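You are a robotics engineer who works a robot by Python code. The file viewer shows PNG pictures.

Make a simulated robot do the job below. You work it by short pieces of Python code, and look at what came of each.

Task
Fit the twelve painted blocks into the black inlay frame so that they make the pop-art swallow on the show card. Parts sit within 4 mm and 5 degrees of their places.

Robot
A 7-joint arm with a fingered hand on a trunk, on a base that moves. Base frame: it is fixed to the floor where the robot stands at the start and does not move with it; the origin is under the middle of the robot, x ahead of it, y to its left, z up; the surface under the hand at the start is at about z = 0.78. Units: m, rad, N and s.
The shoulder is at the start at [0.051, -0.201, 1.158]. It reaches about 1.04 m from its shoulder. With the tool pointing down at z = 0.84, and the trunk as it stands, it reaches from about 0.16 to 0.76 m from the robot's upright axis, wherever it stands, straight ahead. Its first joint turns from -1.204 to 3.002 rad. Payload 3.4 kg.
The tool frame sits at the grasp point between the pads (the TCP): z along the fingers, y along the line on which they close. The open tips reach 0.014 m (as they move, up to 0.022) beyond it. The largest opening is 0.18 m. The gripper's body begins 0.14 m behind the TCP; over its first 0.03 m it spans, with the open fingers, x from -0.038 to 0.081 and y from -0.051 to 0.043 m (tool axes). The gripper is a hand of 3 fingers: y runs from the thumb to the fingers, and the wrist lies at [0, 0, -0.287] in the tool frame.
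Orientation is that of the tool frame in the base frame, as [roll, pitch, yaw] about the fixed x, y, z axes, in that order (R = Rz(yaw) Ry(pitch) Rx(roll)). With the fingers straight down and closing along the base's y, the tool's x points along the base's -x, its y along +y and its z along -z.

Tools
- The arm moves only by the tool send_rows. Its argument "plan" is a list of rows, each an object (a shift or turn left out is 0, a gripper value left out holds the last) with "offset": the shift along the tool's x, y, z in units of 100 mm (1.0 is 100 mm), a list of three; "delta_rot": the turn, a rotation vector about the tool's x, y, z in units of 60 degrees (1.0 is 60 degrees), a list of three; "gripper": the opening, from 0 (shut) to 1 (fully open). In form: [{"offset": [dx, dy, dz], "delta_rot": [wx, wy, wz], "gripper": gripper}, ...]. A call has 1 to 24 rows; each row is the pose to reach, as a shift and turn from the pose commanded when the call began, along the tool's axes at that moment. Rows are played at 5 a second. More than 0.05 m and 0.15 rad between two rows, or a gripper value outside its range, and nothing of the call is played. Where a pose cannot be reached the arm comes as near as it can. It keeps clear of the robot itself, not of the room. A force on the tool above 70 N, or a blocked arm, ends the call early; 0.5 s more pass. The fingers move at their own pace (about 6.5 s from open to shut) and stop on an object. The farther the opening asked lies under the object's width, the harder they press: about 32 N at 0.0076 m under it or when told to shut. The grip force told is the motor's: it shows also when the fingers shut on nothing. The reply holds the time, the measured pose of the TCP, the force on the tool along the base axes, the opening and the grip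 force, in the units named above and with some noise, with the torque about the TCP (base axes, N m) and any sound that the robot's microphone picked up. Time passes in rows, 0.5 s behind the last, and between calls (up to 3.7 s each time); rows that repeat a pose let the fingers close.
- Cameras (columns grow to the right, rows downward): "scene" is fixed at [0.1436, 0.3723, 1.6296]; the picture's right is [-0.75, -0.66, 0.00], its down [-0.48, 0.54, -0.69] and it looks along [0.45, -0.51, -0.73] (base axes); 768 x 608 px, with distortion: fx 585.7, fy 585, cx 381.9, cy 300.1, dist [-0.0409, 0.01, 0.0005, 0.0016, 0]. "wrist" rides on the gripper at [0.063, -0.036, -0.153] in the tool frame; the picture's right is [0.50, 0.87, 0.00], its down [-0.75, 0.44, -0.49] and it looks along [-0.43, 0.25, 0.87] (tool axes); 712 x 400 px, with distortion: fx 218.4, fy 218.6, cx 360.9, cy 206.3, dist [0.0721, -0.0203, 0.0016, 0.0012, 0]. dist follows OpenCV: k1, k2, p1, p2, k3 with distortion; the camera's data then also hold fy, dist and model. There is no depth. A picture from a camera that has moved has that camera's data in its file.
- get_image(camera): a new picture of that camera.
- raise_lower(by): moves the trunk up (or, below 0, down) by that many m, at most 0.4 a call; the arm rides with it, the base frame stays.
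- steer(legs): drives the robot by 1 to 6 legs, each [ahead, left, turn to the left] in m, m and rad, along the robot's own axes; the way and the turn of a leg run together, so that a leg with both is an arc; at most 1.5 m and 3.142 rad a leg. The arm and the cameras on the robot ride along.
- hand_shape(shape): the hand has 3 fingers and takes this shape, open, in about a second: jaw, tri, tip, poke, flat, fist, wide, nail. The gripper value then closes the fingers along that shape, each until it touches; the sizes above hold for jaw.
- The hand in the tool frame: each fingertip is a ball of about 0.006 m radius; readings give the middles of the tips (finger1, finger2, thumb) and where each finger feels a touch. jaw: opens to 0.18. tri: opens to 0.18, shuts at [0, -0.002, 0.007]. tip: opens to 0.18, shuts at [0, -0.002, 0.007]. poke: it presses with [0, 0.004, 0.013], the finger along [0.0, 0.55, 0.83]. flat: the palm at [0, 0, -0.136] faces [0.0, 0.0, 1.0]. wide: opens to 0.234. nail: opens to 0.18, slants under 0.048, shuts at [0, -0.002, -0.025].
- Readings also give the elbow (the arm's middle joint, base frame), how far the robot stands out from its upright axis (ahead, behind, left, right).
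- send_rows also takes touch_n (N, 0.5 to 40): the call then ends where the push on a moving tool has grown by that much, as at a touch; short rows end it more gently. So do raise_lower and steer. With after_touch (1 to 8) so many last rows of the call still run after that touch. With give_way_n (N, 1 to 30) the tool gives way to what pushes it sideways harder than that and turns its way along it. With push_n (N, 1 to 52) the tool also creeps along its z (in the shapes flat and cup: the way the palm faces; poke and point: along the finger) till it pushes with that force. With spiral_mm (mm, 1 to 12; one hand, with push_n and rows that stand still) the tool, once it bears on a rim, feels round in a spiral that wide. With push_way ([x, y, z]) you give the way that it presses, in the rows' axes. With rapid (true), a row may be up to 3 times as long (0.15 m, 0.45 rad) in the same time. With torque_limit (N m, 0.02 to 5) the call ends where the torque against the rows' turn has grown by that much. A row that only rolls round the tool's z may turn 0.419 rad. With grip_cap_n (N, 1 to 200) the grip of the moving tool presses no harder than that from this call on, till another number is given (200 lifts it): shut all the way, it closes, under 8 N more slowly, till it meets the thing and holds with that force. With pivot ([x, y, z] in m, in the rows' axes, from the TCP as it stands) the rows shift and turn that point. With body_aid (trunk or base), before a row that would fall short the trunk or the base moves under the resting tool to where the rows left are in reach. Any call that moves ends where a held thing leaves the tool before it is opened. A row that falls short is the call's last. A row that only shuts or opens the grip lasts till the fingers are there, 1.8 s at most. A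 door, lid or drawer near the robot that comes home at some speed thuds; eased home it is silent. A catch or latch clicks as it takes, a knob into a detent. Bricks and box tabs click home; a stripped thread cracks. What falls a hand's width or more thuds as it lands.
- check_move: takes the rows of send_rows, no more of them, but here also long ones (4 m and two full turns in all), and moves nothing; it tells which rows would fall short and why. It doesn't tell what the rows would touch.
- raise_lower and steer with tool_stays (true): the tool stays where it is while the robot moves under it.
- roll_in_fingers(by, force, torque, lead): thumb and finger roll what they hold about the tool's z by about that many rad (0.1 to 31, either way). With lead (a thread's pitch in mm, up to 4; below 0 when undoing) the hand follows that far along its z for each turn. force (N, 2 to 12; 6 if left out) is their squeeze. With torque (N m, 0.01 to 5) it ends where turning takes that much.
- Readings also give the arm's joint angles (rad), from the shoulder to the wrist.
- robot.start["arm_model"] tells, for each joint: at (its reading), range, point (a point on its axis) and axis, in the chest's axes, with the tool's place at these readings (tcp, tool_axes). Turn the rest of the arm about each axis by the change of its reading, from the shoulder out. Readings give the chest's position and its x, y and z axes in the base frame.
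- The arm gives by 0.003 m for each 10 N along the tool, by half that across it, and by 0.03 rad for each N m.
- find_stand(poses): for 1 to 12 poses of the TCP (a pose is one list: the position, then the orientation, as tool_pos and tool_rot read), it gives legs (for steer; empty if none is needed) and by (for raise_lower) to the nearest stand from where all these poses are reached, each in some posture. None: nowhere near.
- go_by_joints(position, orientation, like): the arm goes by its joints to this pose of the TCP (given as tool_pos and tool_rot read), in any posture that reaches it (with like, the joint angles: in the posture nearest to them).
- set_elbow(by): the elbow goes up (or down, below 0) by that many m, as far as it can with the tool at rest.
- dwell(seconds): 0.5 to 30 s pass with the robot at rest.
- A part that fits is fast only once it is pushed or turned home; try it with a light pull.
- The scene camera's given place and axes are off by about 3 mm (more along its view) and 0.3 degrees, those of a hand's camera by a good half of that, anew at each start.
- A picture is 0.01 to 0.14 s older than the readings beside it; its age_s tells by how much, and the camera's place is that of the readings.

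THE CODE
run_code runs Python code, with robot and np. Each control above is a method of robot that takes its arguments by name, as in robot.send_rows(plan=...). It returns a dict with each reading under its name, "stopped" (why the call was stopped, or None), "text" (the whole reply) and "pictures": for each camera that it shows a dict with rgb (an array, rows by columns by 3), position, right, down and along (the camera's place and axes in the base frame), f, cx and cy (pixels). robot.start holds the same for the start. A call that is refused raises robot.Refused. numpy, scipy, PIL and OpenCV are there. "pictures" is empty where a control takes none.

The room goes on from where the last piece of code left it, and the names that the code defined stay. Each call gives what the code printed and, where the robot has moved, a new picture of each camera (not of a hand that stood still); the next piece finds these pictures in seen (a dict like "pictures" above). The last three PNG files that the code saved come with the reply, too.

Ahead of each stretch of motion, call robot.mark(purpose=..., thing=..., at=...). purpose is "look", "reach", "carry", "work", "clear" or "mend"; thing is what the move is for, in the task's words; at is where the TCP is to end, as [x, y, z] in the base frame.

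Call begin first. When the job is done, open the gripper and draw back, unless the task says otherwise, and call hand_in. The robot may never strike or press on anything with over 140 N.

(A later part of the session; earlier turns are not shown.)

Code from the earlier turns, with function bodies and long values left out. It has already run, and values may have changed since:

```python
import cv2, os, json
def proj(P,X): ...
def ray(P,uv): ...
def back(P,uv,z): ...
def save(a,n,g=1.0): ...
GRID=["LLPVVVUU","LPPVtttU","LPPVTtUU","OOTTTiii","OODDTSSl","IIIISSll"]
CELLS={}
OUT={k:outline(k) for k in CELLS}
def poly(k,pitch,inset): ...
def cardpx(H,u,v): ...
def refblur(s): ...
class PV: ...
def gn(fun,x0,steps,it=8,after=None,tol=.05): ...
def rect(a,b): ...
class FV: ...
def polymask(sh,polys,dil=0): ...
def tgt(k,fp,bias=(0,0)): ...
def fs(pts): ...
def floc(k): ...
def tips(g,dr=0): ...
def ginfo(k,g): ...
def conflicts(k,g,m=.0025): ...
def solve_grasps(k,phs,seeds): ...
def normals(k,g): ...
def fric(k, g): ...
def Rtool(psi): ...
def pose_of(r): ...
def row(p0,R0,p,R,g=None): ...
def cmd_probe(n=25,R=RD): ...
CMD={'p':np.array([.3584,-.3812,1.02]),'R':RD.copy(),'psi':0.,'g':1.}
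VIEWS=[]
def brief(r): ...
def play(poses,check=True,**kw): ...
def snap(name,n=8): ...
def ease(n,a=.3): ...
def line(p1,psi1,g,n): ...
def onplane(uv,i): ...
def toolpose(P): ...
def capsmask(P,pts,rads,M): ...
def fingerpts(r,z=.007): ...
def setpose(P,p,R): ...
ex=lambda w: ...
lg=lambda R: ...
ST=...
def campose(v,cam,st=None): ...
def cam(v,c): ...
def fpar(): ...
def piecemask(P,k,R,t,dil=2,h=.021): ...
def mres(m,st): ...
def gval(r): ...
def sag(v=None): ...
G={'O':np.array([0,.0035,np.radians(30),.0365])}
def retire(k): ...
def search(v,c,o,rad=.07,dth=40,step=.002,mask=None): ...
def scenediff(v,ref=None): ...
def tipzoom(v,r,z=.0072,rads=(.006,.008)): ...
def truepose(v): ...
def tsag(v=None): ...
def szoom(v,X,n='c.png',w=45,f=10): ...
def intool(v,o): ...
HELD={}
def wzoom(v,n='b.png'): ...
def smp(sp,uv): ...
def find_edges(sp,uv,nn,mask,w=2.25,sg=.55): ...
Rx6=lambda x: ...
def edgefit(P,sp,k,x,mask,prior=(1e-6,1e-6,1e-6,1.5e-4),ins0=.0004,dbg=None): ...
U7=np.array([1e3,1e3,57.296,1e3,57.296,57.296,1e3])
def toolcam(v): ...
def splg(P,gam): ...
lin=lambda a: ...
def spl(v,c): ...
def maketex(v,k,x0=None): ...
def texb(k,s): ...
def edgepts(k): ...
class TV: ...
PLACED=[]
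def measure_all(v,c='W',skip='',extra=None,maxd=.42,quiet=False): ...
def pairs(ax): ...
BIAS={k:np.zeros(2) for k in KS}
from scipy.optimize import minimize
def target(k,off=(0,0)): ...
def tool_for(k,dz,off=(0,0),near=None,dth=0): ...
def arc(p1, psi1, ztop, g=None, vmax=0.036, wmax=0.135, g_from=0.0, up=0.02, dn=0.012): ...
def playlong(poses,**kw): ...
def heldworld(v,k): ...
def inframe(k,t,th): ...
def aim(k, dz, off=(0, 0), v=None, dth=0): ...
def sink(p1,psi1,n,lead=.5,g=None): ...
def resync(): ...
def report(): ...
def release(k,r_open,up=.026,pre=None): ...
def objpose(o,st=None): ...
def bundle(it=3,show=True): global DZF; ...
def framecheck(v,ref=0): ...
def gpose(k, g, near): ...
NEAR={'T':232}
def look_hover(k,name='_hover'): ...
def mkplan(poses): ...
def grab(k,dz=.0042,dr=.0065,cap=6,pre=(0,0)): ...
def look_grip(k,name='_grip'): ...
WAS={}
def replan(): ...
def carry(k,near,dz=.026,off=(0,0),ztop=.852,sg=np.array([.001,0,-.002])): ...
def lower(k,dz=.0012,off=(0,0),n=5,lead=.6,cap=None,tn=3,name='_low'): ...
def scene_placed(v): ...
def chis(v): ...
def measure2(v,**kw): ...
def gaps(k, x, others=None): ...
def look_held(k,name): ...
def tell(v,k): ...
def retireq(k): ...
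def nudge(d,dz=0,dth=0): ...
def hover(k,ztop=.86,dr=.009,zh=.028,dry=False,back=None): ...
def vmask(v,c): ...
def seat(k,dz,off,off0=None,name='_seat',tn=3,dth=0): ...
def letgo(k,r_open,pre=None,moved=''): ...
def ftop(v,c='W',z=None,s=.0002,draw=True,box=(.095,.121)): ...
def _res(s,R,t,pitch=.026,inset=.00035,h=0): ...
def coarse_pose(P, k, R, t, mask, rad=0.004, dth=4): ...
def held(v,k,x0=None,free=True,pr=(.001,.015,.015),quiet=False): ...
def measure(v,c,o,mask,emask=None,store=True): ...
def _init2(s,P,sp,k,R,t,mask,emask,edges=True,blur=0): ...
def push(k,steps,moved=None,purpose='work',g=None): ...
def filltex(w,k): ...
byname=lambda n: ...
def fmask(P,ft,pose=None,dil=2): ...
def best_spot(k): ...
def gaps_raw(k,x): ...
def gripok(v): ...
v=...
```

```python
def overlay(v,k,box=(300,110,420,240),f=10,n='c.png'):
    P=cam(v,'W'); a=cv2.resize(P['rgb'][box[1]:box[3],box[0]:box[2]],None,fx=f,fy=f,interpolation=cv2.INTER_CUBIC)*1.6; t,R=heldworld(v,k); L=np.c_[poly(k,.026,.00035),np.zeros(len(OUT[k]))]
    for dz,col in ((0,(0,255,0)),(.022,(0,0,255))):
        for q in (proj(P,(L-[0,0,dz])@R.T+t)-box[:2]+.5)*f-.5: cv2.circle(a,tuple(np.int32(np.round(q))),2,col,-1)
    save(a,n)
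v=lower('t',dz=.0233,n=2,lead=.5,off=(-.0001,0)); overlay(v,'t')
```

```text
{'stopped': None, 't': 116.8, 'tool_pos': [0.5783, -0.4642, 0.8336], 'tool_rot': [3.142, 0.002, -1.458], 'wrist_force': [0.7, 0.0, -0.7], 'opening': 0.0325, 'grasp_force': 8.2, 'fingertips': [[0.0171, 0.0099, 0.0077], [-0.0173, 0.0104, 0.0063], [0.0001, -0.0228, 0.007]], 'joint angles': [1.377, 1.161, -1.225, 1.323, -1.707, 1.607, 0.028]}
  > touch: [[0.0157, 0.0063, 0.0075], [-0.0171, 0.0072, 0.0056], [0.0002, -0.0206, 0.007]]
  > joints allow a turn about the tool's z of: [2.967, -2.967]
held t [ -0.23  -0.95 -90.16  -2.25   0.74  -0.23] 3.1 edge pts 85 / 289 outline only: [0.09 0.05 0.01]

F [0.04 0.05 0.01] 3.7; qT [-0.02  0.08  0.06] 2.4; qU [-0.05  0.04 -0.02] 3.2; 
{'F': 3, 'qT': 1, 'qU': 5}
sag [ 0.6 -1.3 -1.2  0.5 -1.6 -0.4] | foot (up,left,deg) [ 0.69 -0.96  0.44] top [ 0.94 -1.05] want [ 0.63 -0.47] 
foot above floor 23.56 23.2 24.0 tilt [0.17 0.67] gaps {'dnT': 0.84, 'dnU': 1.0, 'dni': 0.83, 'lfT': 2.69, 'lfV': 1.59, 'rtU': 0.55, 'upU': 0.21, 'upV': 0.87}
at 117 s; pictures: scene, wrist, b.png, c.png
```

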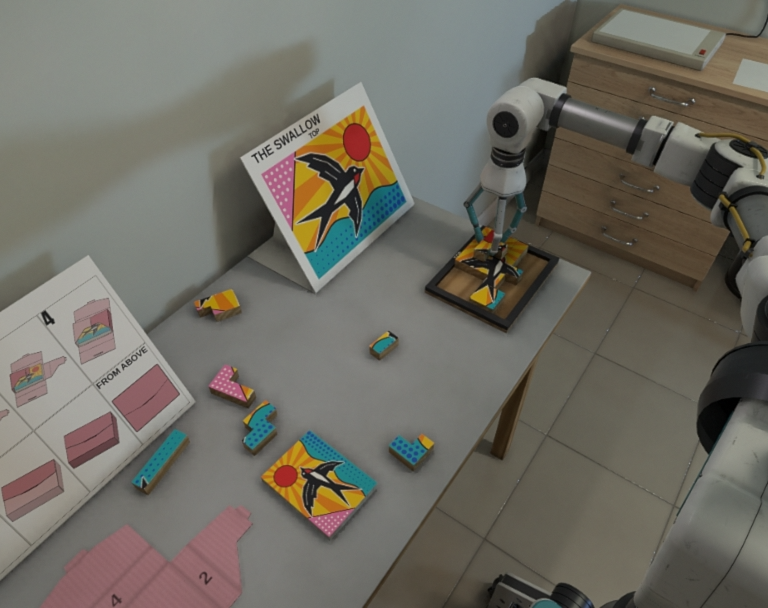

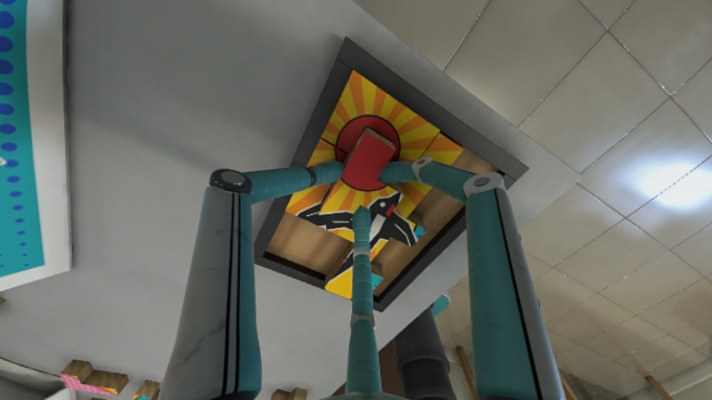

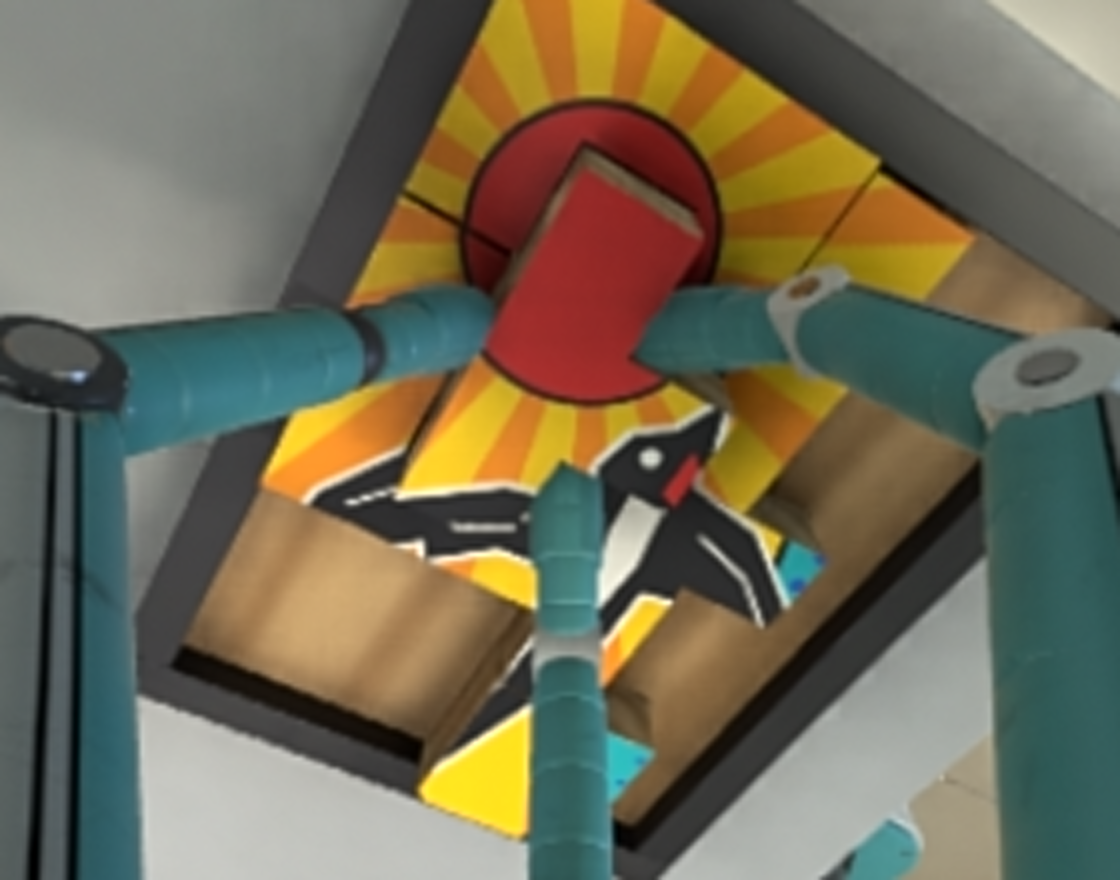

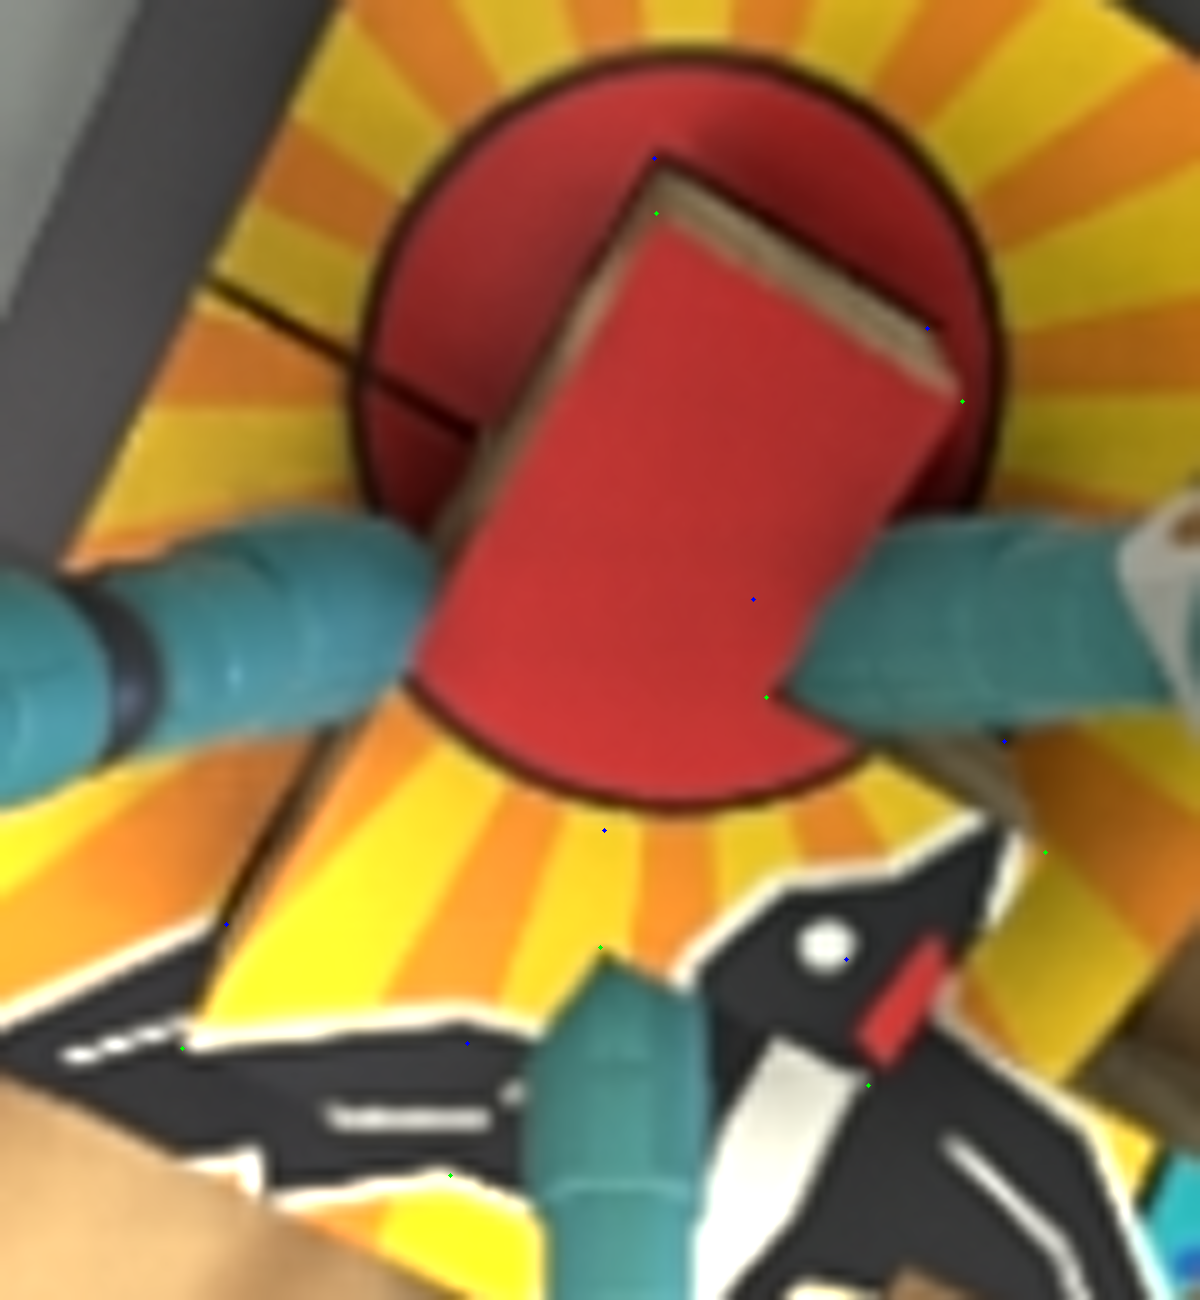

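```python
def insert(k,off=(0,0),gain=.75,tn=2.5,dth=0):
    dz=.0182+HELD[k][3]; pb,psa=aim(k,dz,off,dth=dth); pb[:2]=CMD['p'][:2]+gain*(pb-CMD['p'])[:2]; psa=CMD['psi']+gain*(psa-CMD['psi']); pa=pb.copy(); pa[2]=CMD['p'][2]
    r=play([(pa,psa,None)]+[(pa+s*(pb-pa),psa,None) for s in (.2,.55,1)],touch_n=tn)
    if r['stopped']: resync()
    return look_held(k,k+'_in'+str(len(VIEWS)))
v=insert('t')
```

```text
{'stopped': None, 't': 118.1, 'tool_pos': [0.5791, -0.4631, 0.8249], 'tool_rot': [3.141, 0.004, -1.468], 'wrist_force': [0.3, -0.2, -0.9], 'opening': 0.0327, 'grasp_force': 8.2, 'fingertips': [[0.0171, 0.0099, 0.0077], [-0.0173, 0.0104, 0.0063], [0.0001, -0.0228, 0.007]], 'joint angles': [1.365, 1.155, -1.227, 1.319, -1.709, 1.593, 0.037]}
  > touch: [[0.0161, 0.0072, 0.0064], [-0.0174, 0.0066, 0.0061], [0.0002, -0.0202, 0.0065]]
  > joints allow a turn about the tool's z of: [2.967, -2.967]
held t [ -0.04  -0.72 -90.18  -2.99   0.48  -0.72] 3.2 edge pts 107 / 289 outline only: [ 0.03  0.07 -0.02]

F [-0.    0.05  0.01] 3.9; qT [-0.    0.02  0.05] 2.3; qi [-0.07  0.03 -0.09] 3.1; qU [-0.    0.06 -0.06] 3.2; 
{'F': 2, 'qT': 1, 'qi': 12, 'qU': 2}
sag [ 1.2  0.1 -1.9  2.4  0.4 -3.4] | foot (up,left,deg) [ 1.21  1.18 -0.07] top [1.4  0.85] want [ 0.63 -0.47] 
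foot above floor 14.49 13.7 15.1 tilt [0.81 0.57] gaps {'dnT': 1.58, 'dnU': 1.35, 'dni': 1.49, 'lfT': 0.37, 'lfV': -0.43, 'rtU': 2.87, 'upU': 0.02, 'upV': 0.34}
at 118 s; pictures: scene, wrist, b.png
```

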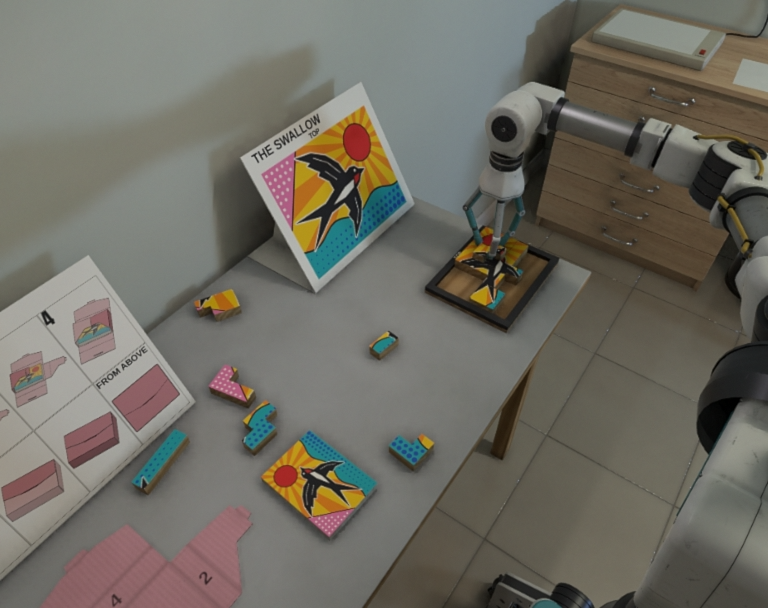

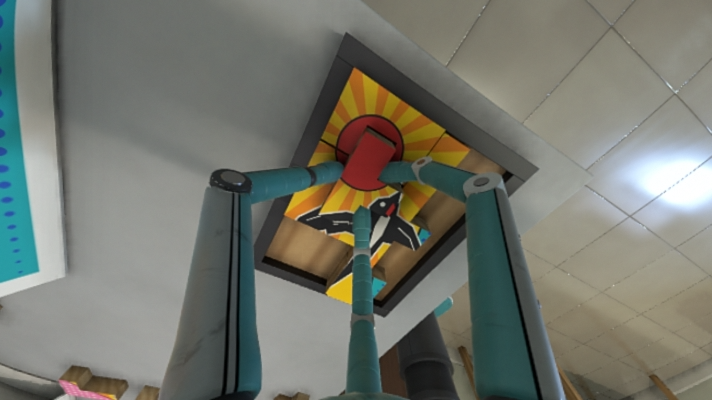

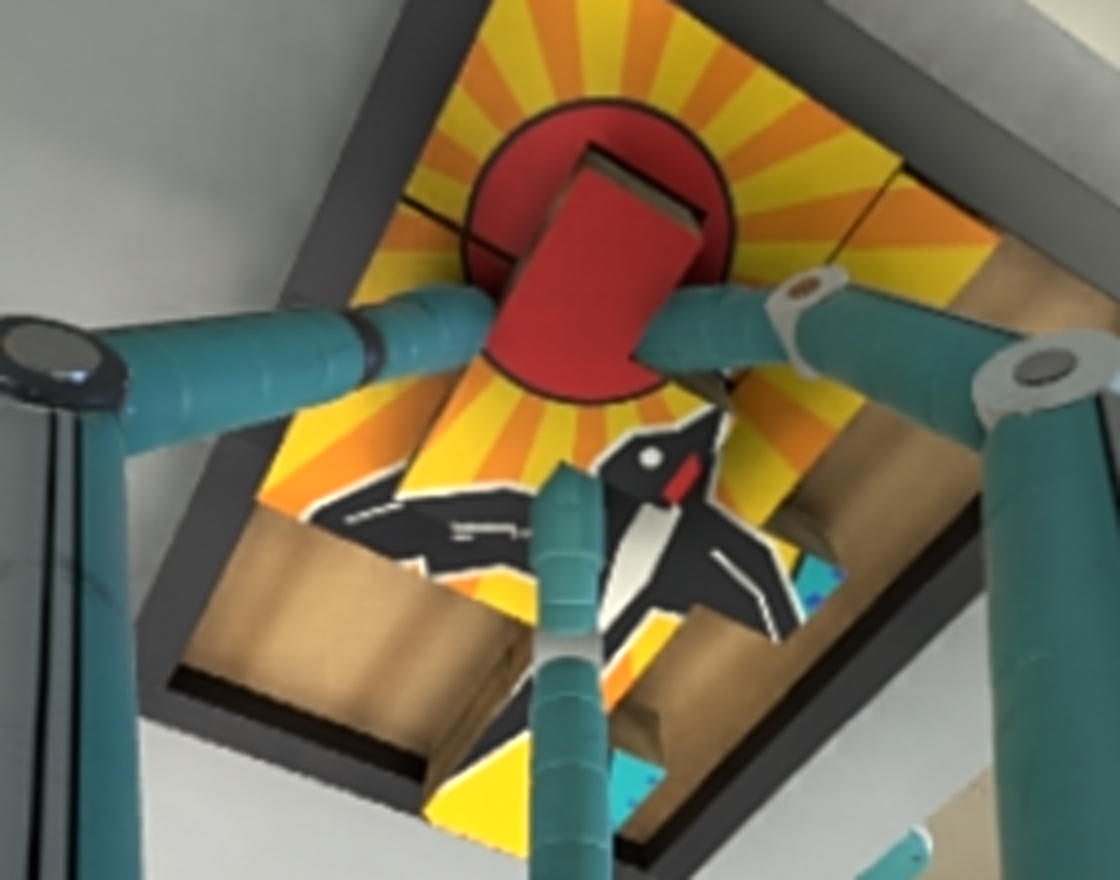

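```python
v=letgo('t',.028,pre=nudge((-.0005,-.0008),.0002,0),moved='V')
def flat(v,k):
    x0=intool(v,'q'+k); x=held(v,k,x0,pr=(.004,.05,.05),quiet=True); print('  flat?',k,'dz,tilt',((x-x0)*U7[:6])[3:].round(2))
flat(v,'t')
```

```text
{'stopped': None, 't': 119.4, 'tool_pos': [0.5779, -0.4634, 0.8257], 'tool_rot': [3.141, 0.004, -1.468], 'wrist_force': [0.7, 0.5, 0.7], 'opening': 0.0443, 'grasp_force': 0.1, 'fingertips': [[0.0242, 0.0146, 0.0065], [-0.0239, 0.0122, 0.0069], [-0.0003, -0.029, 0.0077]], 'joint angles': [1.365, 1.161, -1.227, 1.323, -1.707, 1.593, 0.037]}
  > joints allow a turn about the tool's z of: [2.967, -2.967]

F [0.04 0.08 0.  ] 3.6; qT [0.04 0.07 0.09] 2.4; qV [-0.    0.01  0.08] 3.4; qi [-0.07  0.01 -0.16] 3.5; qU [-0.05  0.04 -0.02] 3.8; qt [-0.   -0.02 -0.06] 3.2; 
{'F': 2, 'qT': 3, 'qV': 0, 'qi': 7, 'qU': 3, 'qt': 0}
   O [ 0.1   0.99 -0.37] want [-0.25  0.65]
   T [0.24 0.85 0.23] want [0.04 0.27]
   V [ 0.81  0.55 -0.2 ] want [0.6 0.2]
   i [ 0.36  0.77 -0.07] want [ 0.24 -0.34]
   U [ 0.49 -1.01  0.01] want [ 0.6 -0.6]
   t [ 1.36 -1.16  0.07] want [ 0.63 -0.47]
  flat? t dz,tilt [-0.77  0.29  0.08]
at 119 s; pictures: scene, wrist, b.png
```

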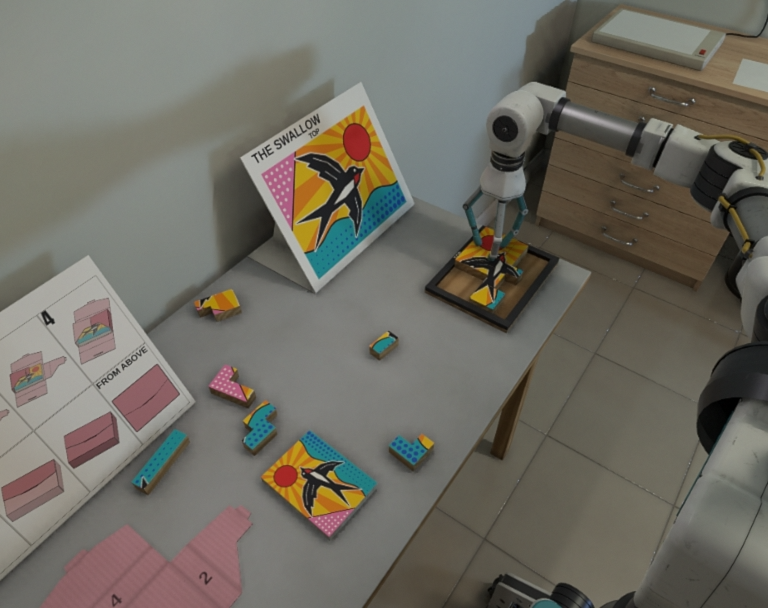

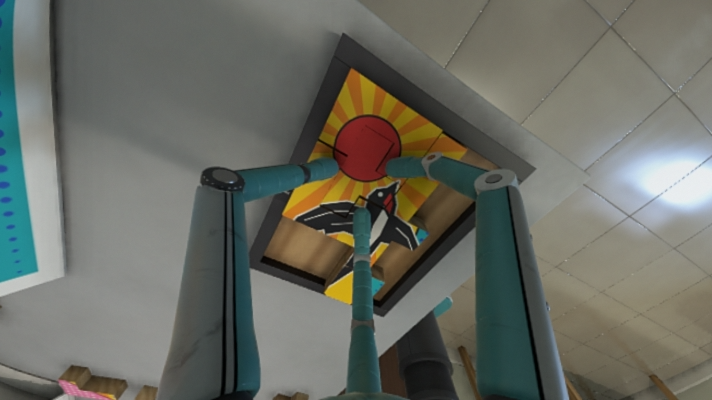

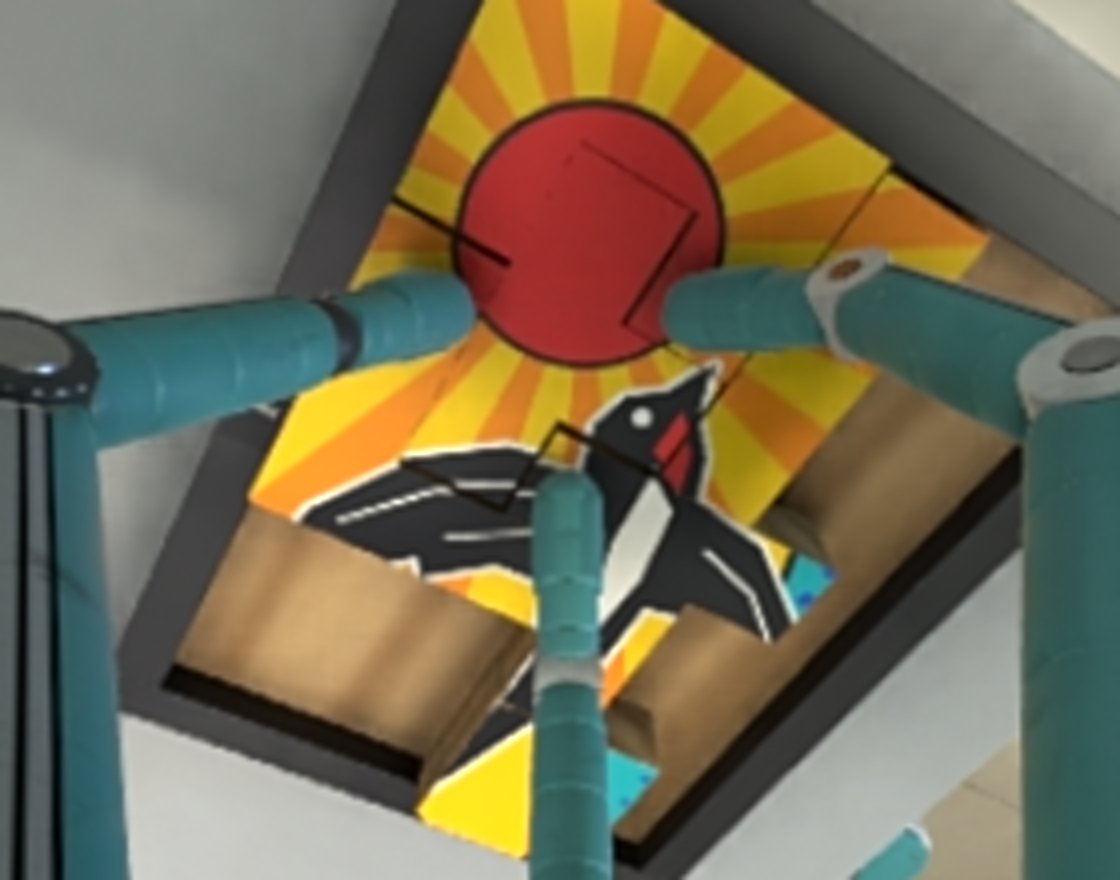

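```python
G['l']=np.array([-.0057,-.0057,np.radians(45),.0205]); NEAR['l']=44
v=hover('l',dr=.008)
scene_placed(v)
```

```text
21 45.0 every row is in reach
{'stopped': None, 't': 124.3, 'tool_pos': [0.4065, 0.0035, 0.8269], 'tool_rot': [-3.139, 0.004, -2.359], 'wrist_force': [0.0, 0.2, 0.1], 'opening': 0.0447, 'grasp_force': 0.1, 'fingertips': [[0.0247, 0.0142, 0.0082], [-0.0252, 0.0144, 0.0075], [-0.0003, -0.029, 0.0077]], 'joint angles': [1.417, 0.471, -1.389, 1.972, -1.77, 1.719, 2.251]}
  > joints allow a turn about the tool's z of: [0.873, -5.236]
search 28.4 [ 0. -2.  0.]
pD [-0.17 -0.71  0.18] 1.4; pl [-0.08 -1.32  0.17] 1.3; 
   edges [(6, -0.05), (11, 0.41), (59, 0.08), (44, 0.01), (28, 0.04), (25, -0.02)]
tex l [-0.06  0.11  0.36  0.    0.   -0.    0.32]

sag [ 0.4  2.5 -0.8 -3.1 -3.6 -1.3]
at 124 s; pictures: scene, wrist, a.png, b.png
```

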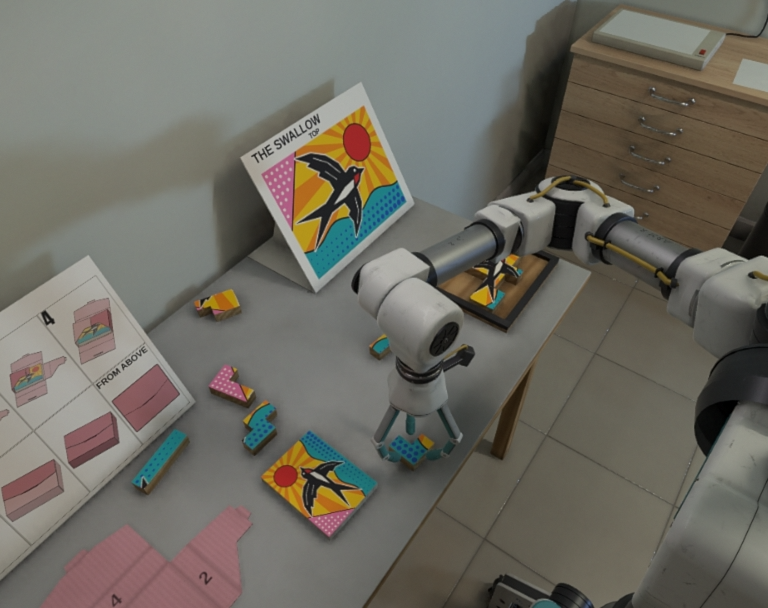

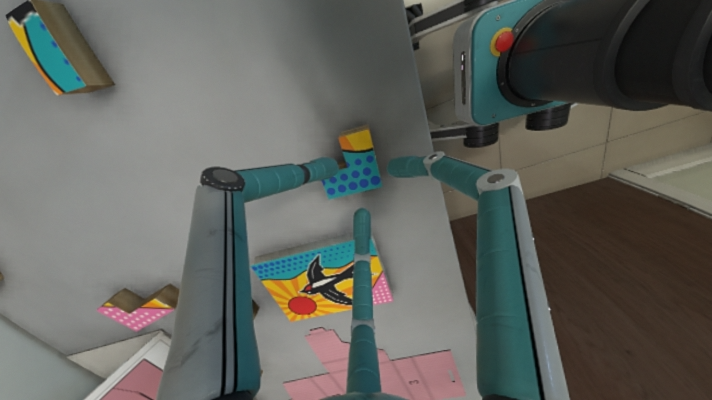

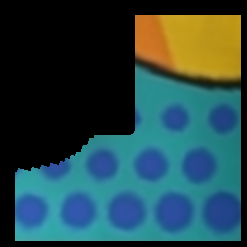

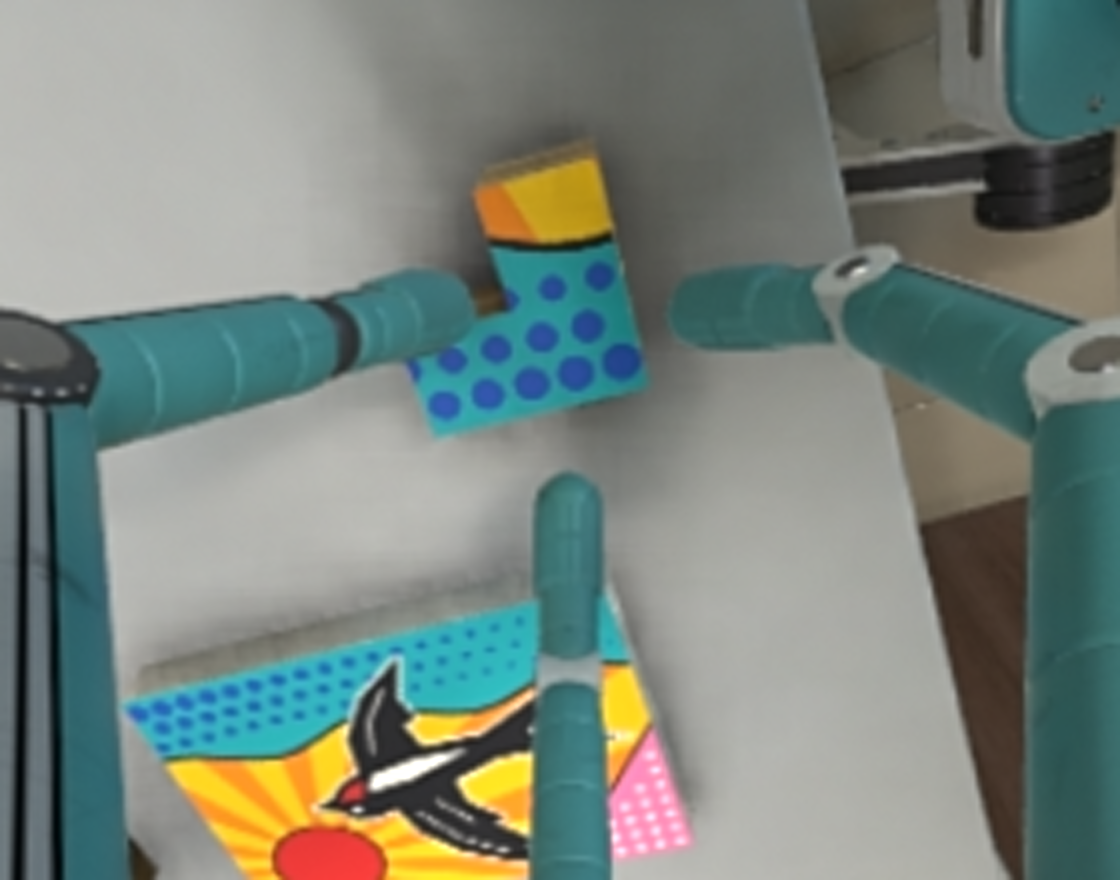

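```python
maketex(byname('U_hover'),'l'); maketex(byname('U_grip'),'l'); measure2(v)
v=grab('l',dz=.0052,dr=.008,cap=7)
BIAS['l']=np.array([-.0008,-.0009])
if gripok(v) and np.abs(HELD['l'][:2]-WAS['l'][:2]).max()<.004:
    HELD['l'][1]-=.001; HELD['l'][3]+=.001
    v=carry('l',141,dz=.026,off=(.0006,.002),sg=np.array([.0008,-.0007,-.0008]),ztop=.853)
```

```text
edges [(28, -0.02), (24, 0.22), (57, 0.02), (50, 0.02), (28, -0.0), (25, -0.0)]
tex l [-0.03  0.11  0.03  0.    0.   -0.    0.34]
   edges [(28, 0.02), (25, 0.24), (61, 0.04), (54, 0.01), (28, 0.02), (25, -0.06)]
tex l [ 0.03  0.07  0.01  0.    0.   -0.    0.35]

pD [0.06 0.01 0.01] 1.4; pl [ 0.   -0.02  0.16] 2.3; 
{'pD': 5, 'pl': 2}
{'stopped': None, 't': 126.3, 'tool_pos': [0.4065, 0.0004, 0.8038], 'tool_rot': [-3.139, 0.004, -2.359], 'wrist_force': [-0.4, -0.6, 0.5], 'opening': 0.029, 'grasp_force': 6.9, 'fingertips': [[0.0177, 0.01, 0.0069], [-0.0161, 0.0097, 0.0069], [0.0, -0.0198, 0.0066]], 'joint angles': [1.384, 0.482, -1.414, 1.967, -1.813, 1.689, 2.236]}
  > mean force: [-0.09, 0.11, 0.11]
  > touch: [[0.0154, 0.007, 0.0066], [-0.0141, 0.007, 0.0069], [0.0001, -0.0172, 0.0077]]
  > joints allow a turn about the tool's z of: [0.873, -5.236]

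sag [ 0.2  2.5 -1.9 -2.9 -4.7 -3.2]
was  l [   0.12   -8.12 -134.88   -3.92    0.31    0.07]
held l [  -0.8    -8.31 -134.36   -3.43   -0.18   -0.48] 2.3 edge pts 95 / 234 outline only: [ 0.1  -0.06 -0.33]
held l [  -0.65   -8.25 -134.2    -3.92    0.31    0.07] 2.3 edge pts 90 / 234 outline only: [-0.04  0.13  0.  ]
22 140.0 every row is in reach
{'stopped': None, 't': 131.2, 'tool_pos': [0.4883, -0.5216, 0.834], 'tool_rot': [3.14, -0.003, -0.697], 'wrist_force': [0.2, -0.1, -0.8], 'opening': 0.0301, 'grasp_force': 7.1, 'fingertips': [[0.0182, 0.0104, 0.0062], [-0.0161, 0.0097, 0.0069], [0.0002, -0.021, 0.0071]], 'joint angles': [1.323, 1.431, -1.248, 1.525, -1.628, 1.539, -0.785]}
  > touch: [[0.0149, 0.0069, 0.0067], [-0.0142, 0.0062, 0.0073], [-0.0006, -0.0169, 0.0077]]
  > joints allow a turn about the tool's z of: [3.665, -2.094]
held l [  -0.64   -8.83 -134.85   -3.18   -0.02    0.2 ] 2.2 edge pts 105 / 234 outline only: [ 0.02  0.09 -0.03]

F [-0.09 -0.06 -0.01] 2.8; qO [-0.02  0.1  -0.04] 3.0; qT [-0.04  0.12 -0.03] 2.7; qV [ 0.01 -0.02  0.07] 3.3; qi [ 0.07 -0.08 -0.02] 3.5; qU [-0.01 -0.09  0.07] 3.4; qt [ 0.01 -0.01 -0.01] 3.5; 
{'F': 3, 'qO': 2, 'qT': 7, 'qV': 1, 'qi': 15, 'qU': 10, 'qt': 6}
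sag [ 0.7 -0.2 -2.1 -3.6 -4.   0.5] | foot (up,left,deg) [-0.43  1.15 -0.61] top [-0.57  1.29] want [-0.8 -0.9] 
foot above floor 24.43 24.1 24.8 tilt [-0.32 -0.4 ] gaps {'dn#': 0.29, 'rt#': 1.78, 'upi': 1.46}
at 131 s; pictures: scene, wrist, b.png
```

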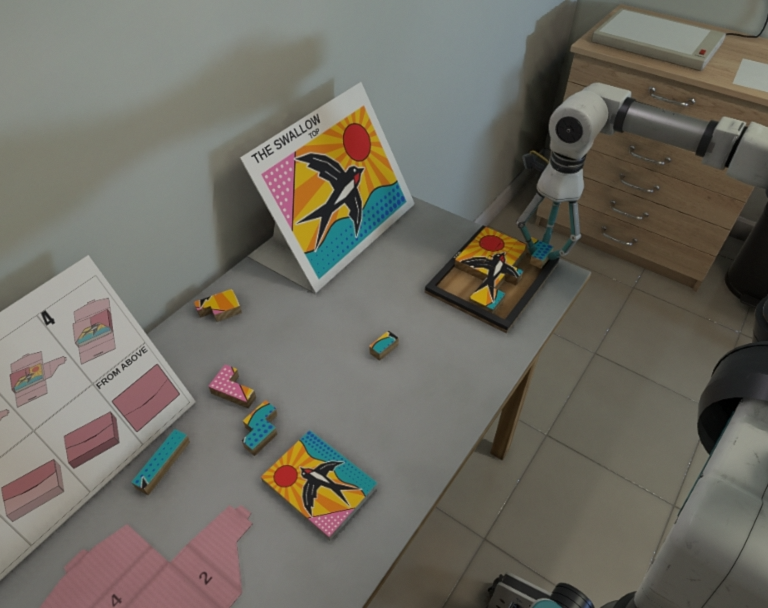

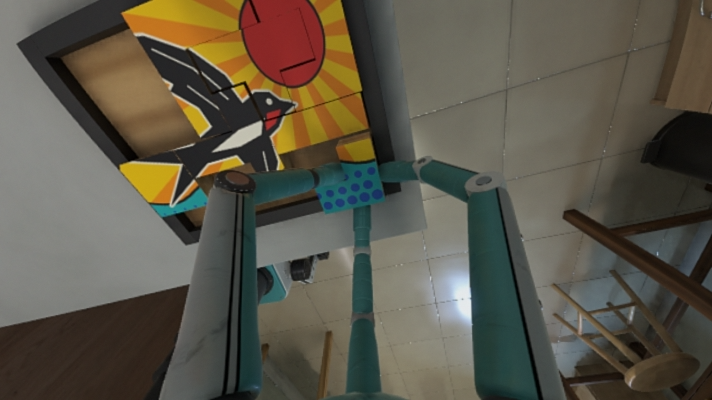

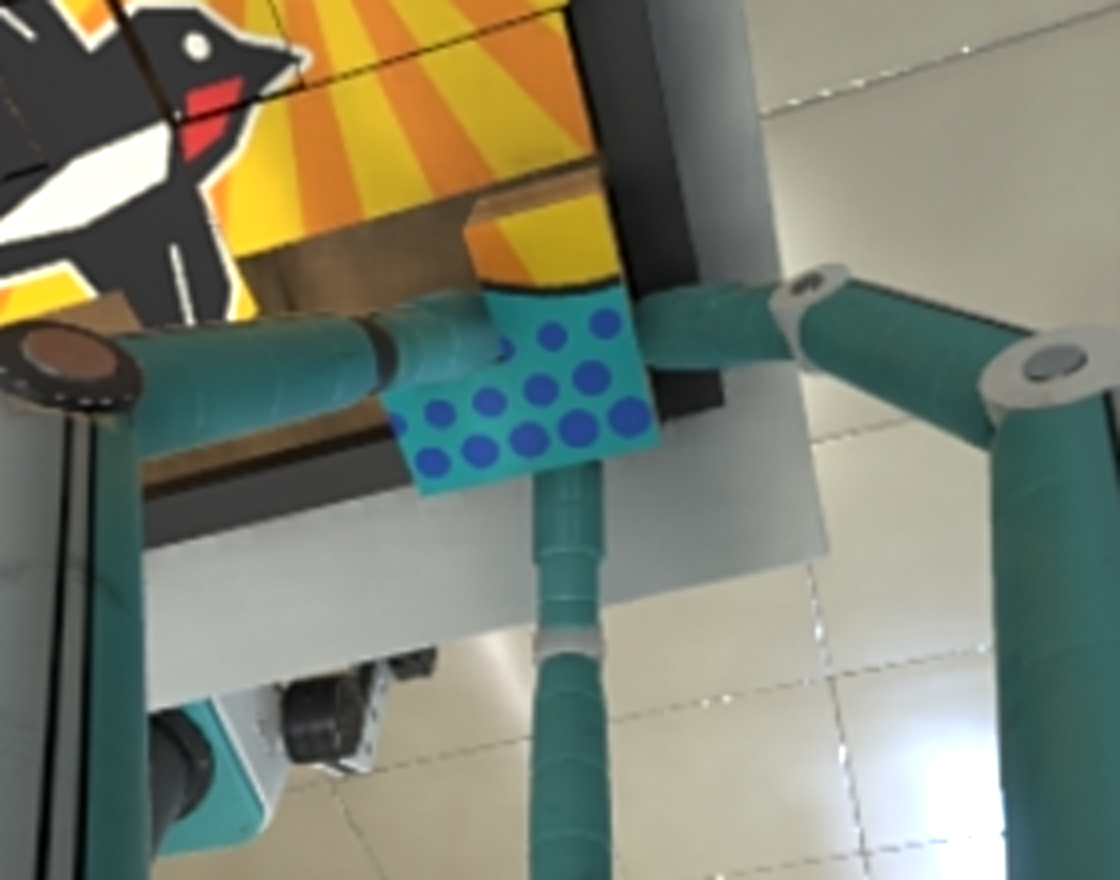

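```python
v=lower('l',dz=.004,off=(.001,.0014),n=5,lead=.5)
```

```text
{'stopped': None, 't': 133.0, 'tool_pos': [0.4878, -0.5226, 0.8138], 'tool_rot': [3.139, -0.002, -0.689], 'wrist_force': [-0.5, 0.5, -0.4], 'opening': 0.0302, 'grasp_force': 7.1, 'fingertips': [[0.0182, 0.0104, 0.0062], [-0.0161, 0.0097, 0.0069], [0.0002, -0.021, 0.0071]], 'joint angles': [1.292, 1.424, -1.26, 1.511, -1.63, 1.494, -0.801]}
  > touch: [[0.015, 0.0068, 0.0057], [-0.0144, 0.0064, 0.0069], [-0.0003, -0.0168, 0.0071]]
  > joints allow a turn about the tool's z of: [3.665, -2.094]
held l [  -0.5    -8.83 -134.93   -3.43    0.36    0.29] 2.1 edge pts 118 / 234 outline only: [ 0.08 -0.   -0.27]

F [-0.05 -0.08  0.05] 2.8; qO [-0.01  0.03  0.03] 3.3; qT [-0.05  0.14 -0.09] 2.9; qV [-0.02 -0.02  0.07] 3.4; qi [ 0.08 -0.08 -0.08] 3.9; qU [-0.04 -0.01  0.15] 3.5; qt [-0.02  0.    0.03] 3.5; 
{'F': 4, 'qO': 0, 'qT': 6, 'qV': 1, 'qi': 16, 'qU': 22, 'qt': 2}
sag [ 0.9 -0.8 -2.1 -2.1 -2.7 -0.2] | foot (up,left,deg) [ 0.13 -0.13 -0.12] top [0.09 0.1 ] want [-0.8 -0.9] 
foot above floor 3.75 3.4 4.0 tilt [-0.58 -0.15] gaps {'dn#': 1.03, 'rt#': 0.76, 'upi': 0.98}
at 133 s; pictures: scene, wrist, b.png
```

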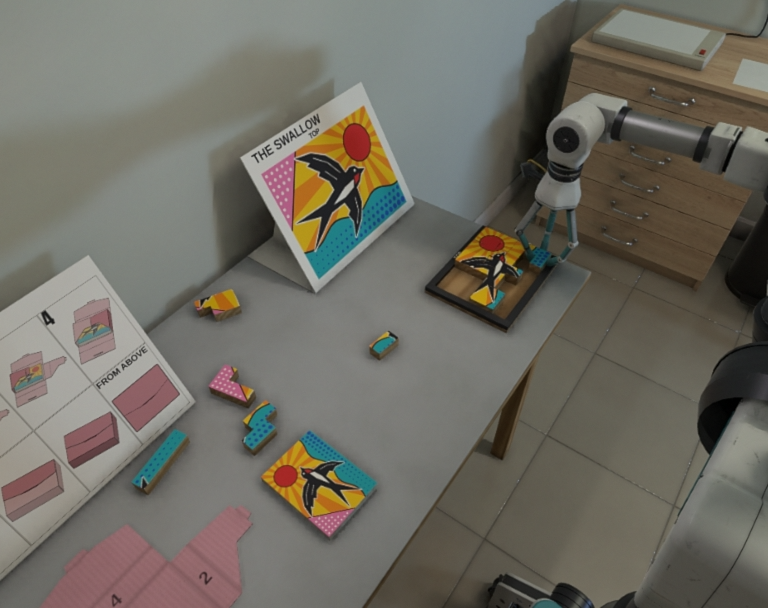

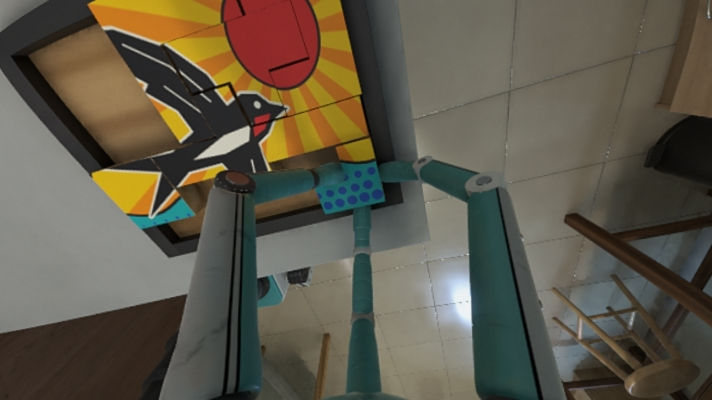

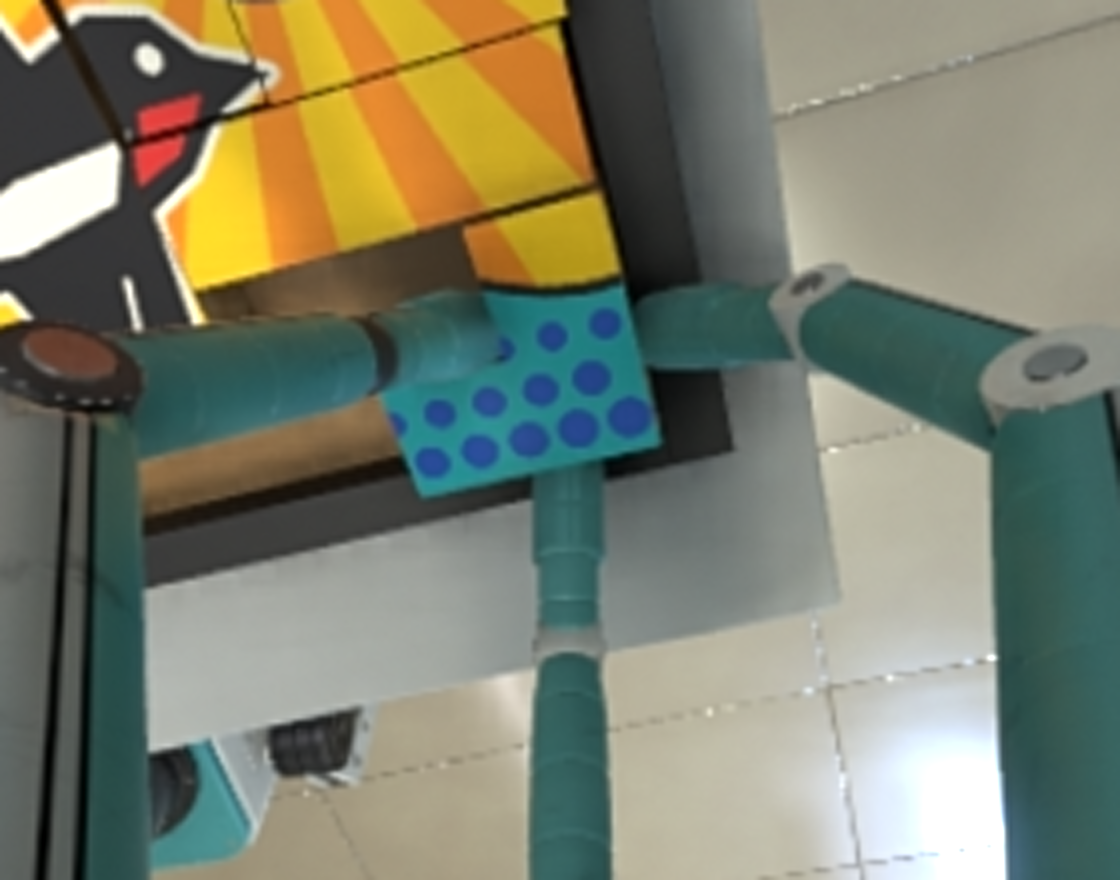

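```python
v=letgo('l',.0255,pre=nudge((-.0013,-.0011),.0001,0),moved='Ui'); flat(v,'l'); framecheck(v)
print(v['r']['robot x, y, heading'],v['r']['stands out'],v['r']['chest position'],v['r']['elbow'])
# wall and cards
P0=cam(VIEWS[0],'S')
for nm,uv in (('table back edge',(200,297)),('table back edge',(150,330)),('card foot',(316,292)),('card prop',(249,256)),('other card foot',(195,402)),('other card foot',(60,520))): print(nm,back(P0,np.array(uv,float),.776).round(3))
def tri(obs):
    A=np.zeros((3,3));b=np.zeros(3)
    for P,uv in obs:
        d=ray(P,np.array(uv,float)); d/=np.linalg.norm(d); M=np.eye(3)-np.outer(d,d); A+=M; b+=M@P['position']
    return np.linalg.solve(A,b)
print('wall base',back(P0,np.array([[482.,226],[540,160]]),0).round(3))
save(cv2.resize(byname('V_hover')['W']['rgb'],None,fx=2,fy=2,interpolation=cv2.INTER_CUBIC),'c.png',1.3)
```

```text
{'stopped': None, 't': 134.5, 'tool_pos': [0.4867, -0.5236, 0.8156], 'tool_rot': [3.141, -0.002, -0.689], 'wrist_force': [1.4, 0.8, -0.4], 'opening': 0.0389, 'grasp_force': 0.0, 'fingertips': [[0.0216, 0.012, 0.0071], [-0.0215, 0.0122, 0.0072], [-0.0001, -0.0258, 0.0067]], 'joint angles': [1.29, 1.428, -1.26, 1.511, -1.628, 1.494, -0.805]}
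  > joints allow a turn about the tool's z of: [3.665, -2.094]

F [ 0.   -0.11  0.13] 2.9; qO [0.03 0.02 0.05] 3.2; qT [-0.03  0.14 -0.05] 2.8; qV [-0.01  0.01  0.11] 3.2; qi [-0.02 -0.03 -0.01] 4.0; qU [0.01 0.01 0.  ] 3.4; qt [-0.02  0.04  0.04] 3.5; ql [-0.02  0.   -0.02] 2.0; 
{'F': 5, 'qO': 1, 'qT': 2, 'qV': 1, 'qi': 9, 'qU': 17, 'qt': 2, 'ql': 1}
   O [ 0.09  1.01 -0.36] want [-0.25  0.65]
   T [0.24 0.88 0.22] want [0.04 0.27]
   V [ 0.7   0.49 -0.22] want [0.6 0.2]
   i [ 0.59  0.7  -0.13] want [ 0.24 -0.34]
   U [ 0.46 -1.    0.2 ] want [ 0.6 -0.6]
   t [ 1.32 -1.15 -0.16] want [ 0.63 -0.47]
   l [-0.68 -1.11  0.13] want [-0.8 -0.9]
  flat? l dz,tilt [-0.38 -0.07 -0.18]
frame moved [0.31 0.19 0.15]
[0.0027, -0.0012, -0.003] [0.586, 0.256, 0.237, 0.66] [0.0342, -0.0074, 1.1596] [0.1338, -0.5772, 1.1349]
table back edge [0.953 0.008 0.776]
table back edge [0.954 0.126 0.776]
card foot [ 0.787 -0.157  0.776]
card prop [ 0.974 -0.137  0.776]
other card foot [0.754 0.167 0.776]
other card foot [0.734 0.431 0.776]
wall base [[ 1.122 -1.4    0.   ]
 [ 1.2   -2.019  0.   ]]
at 135 s; pictures: scene, wrist, b.png, c.png
```

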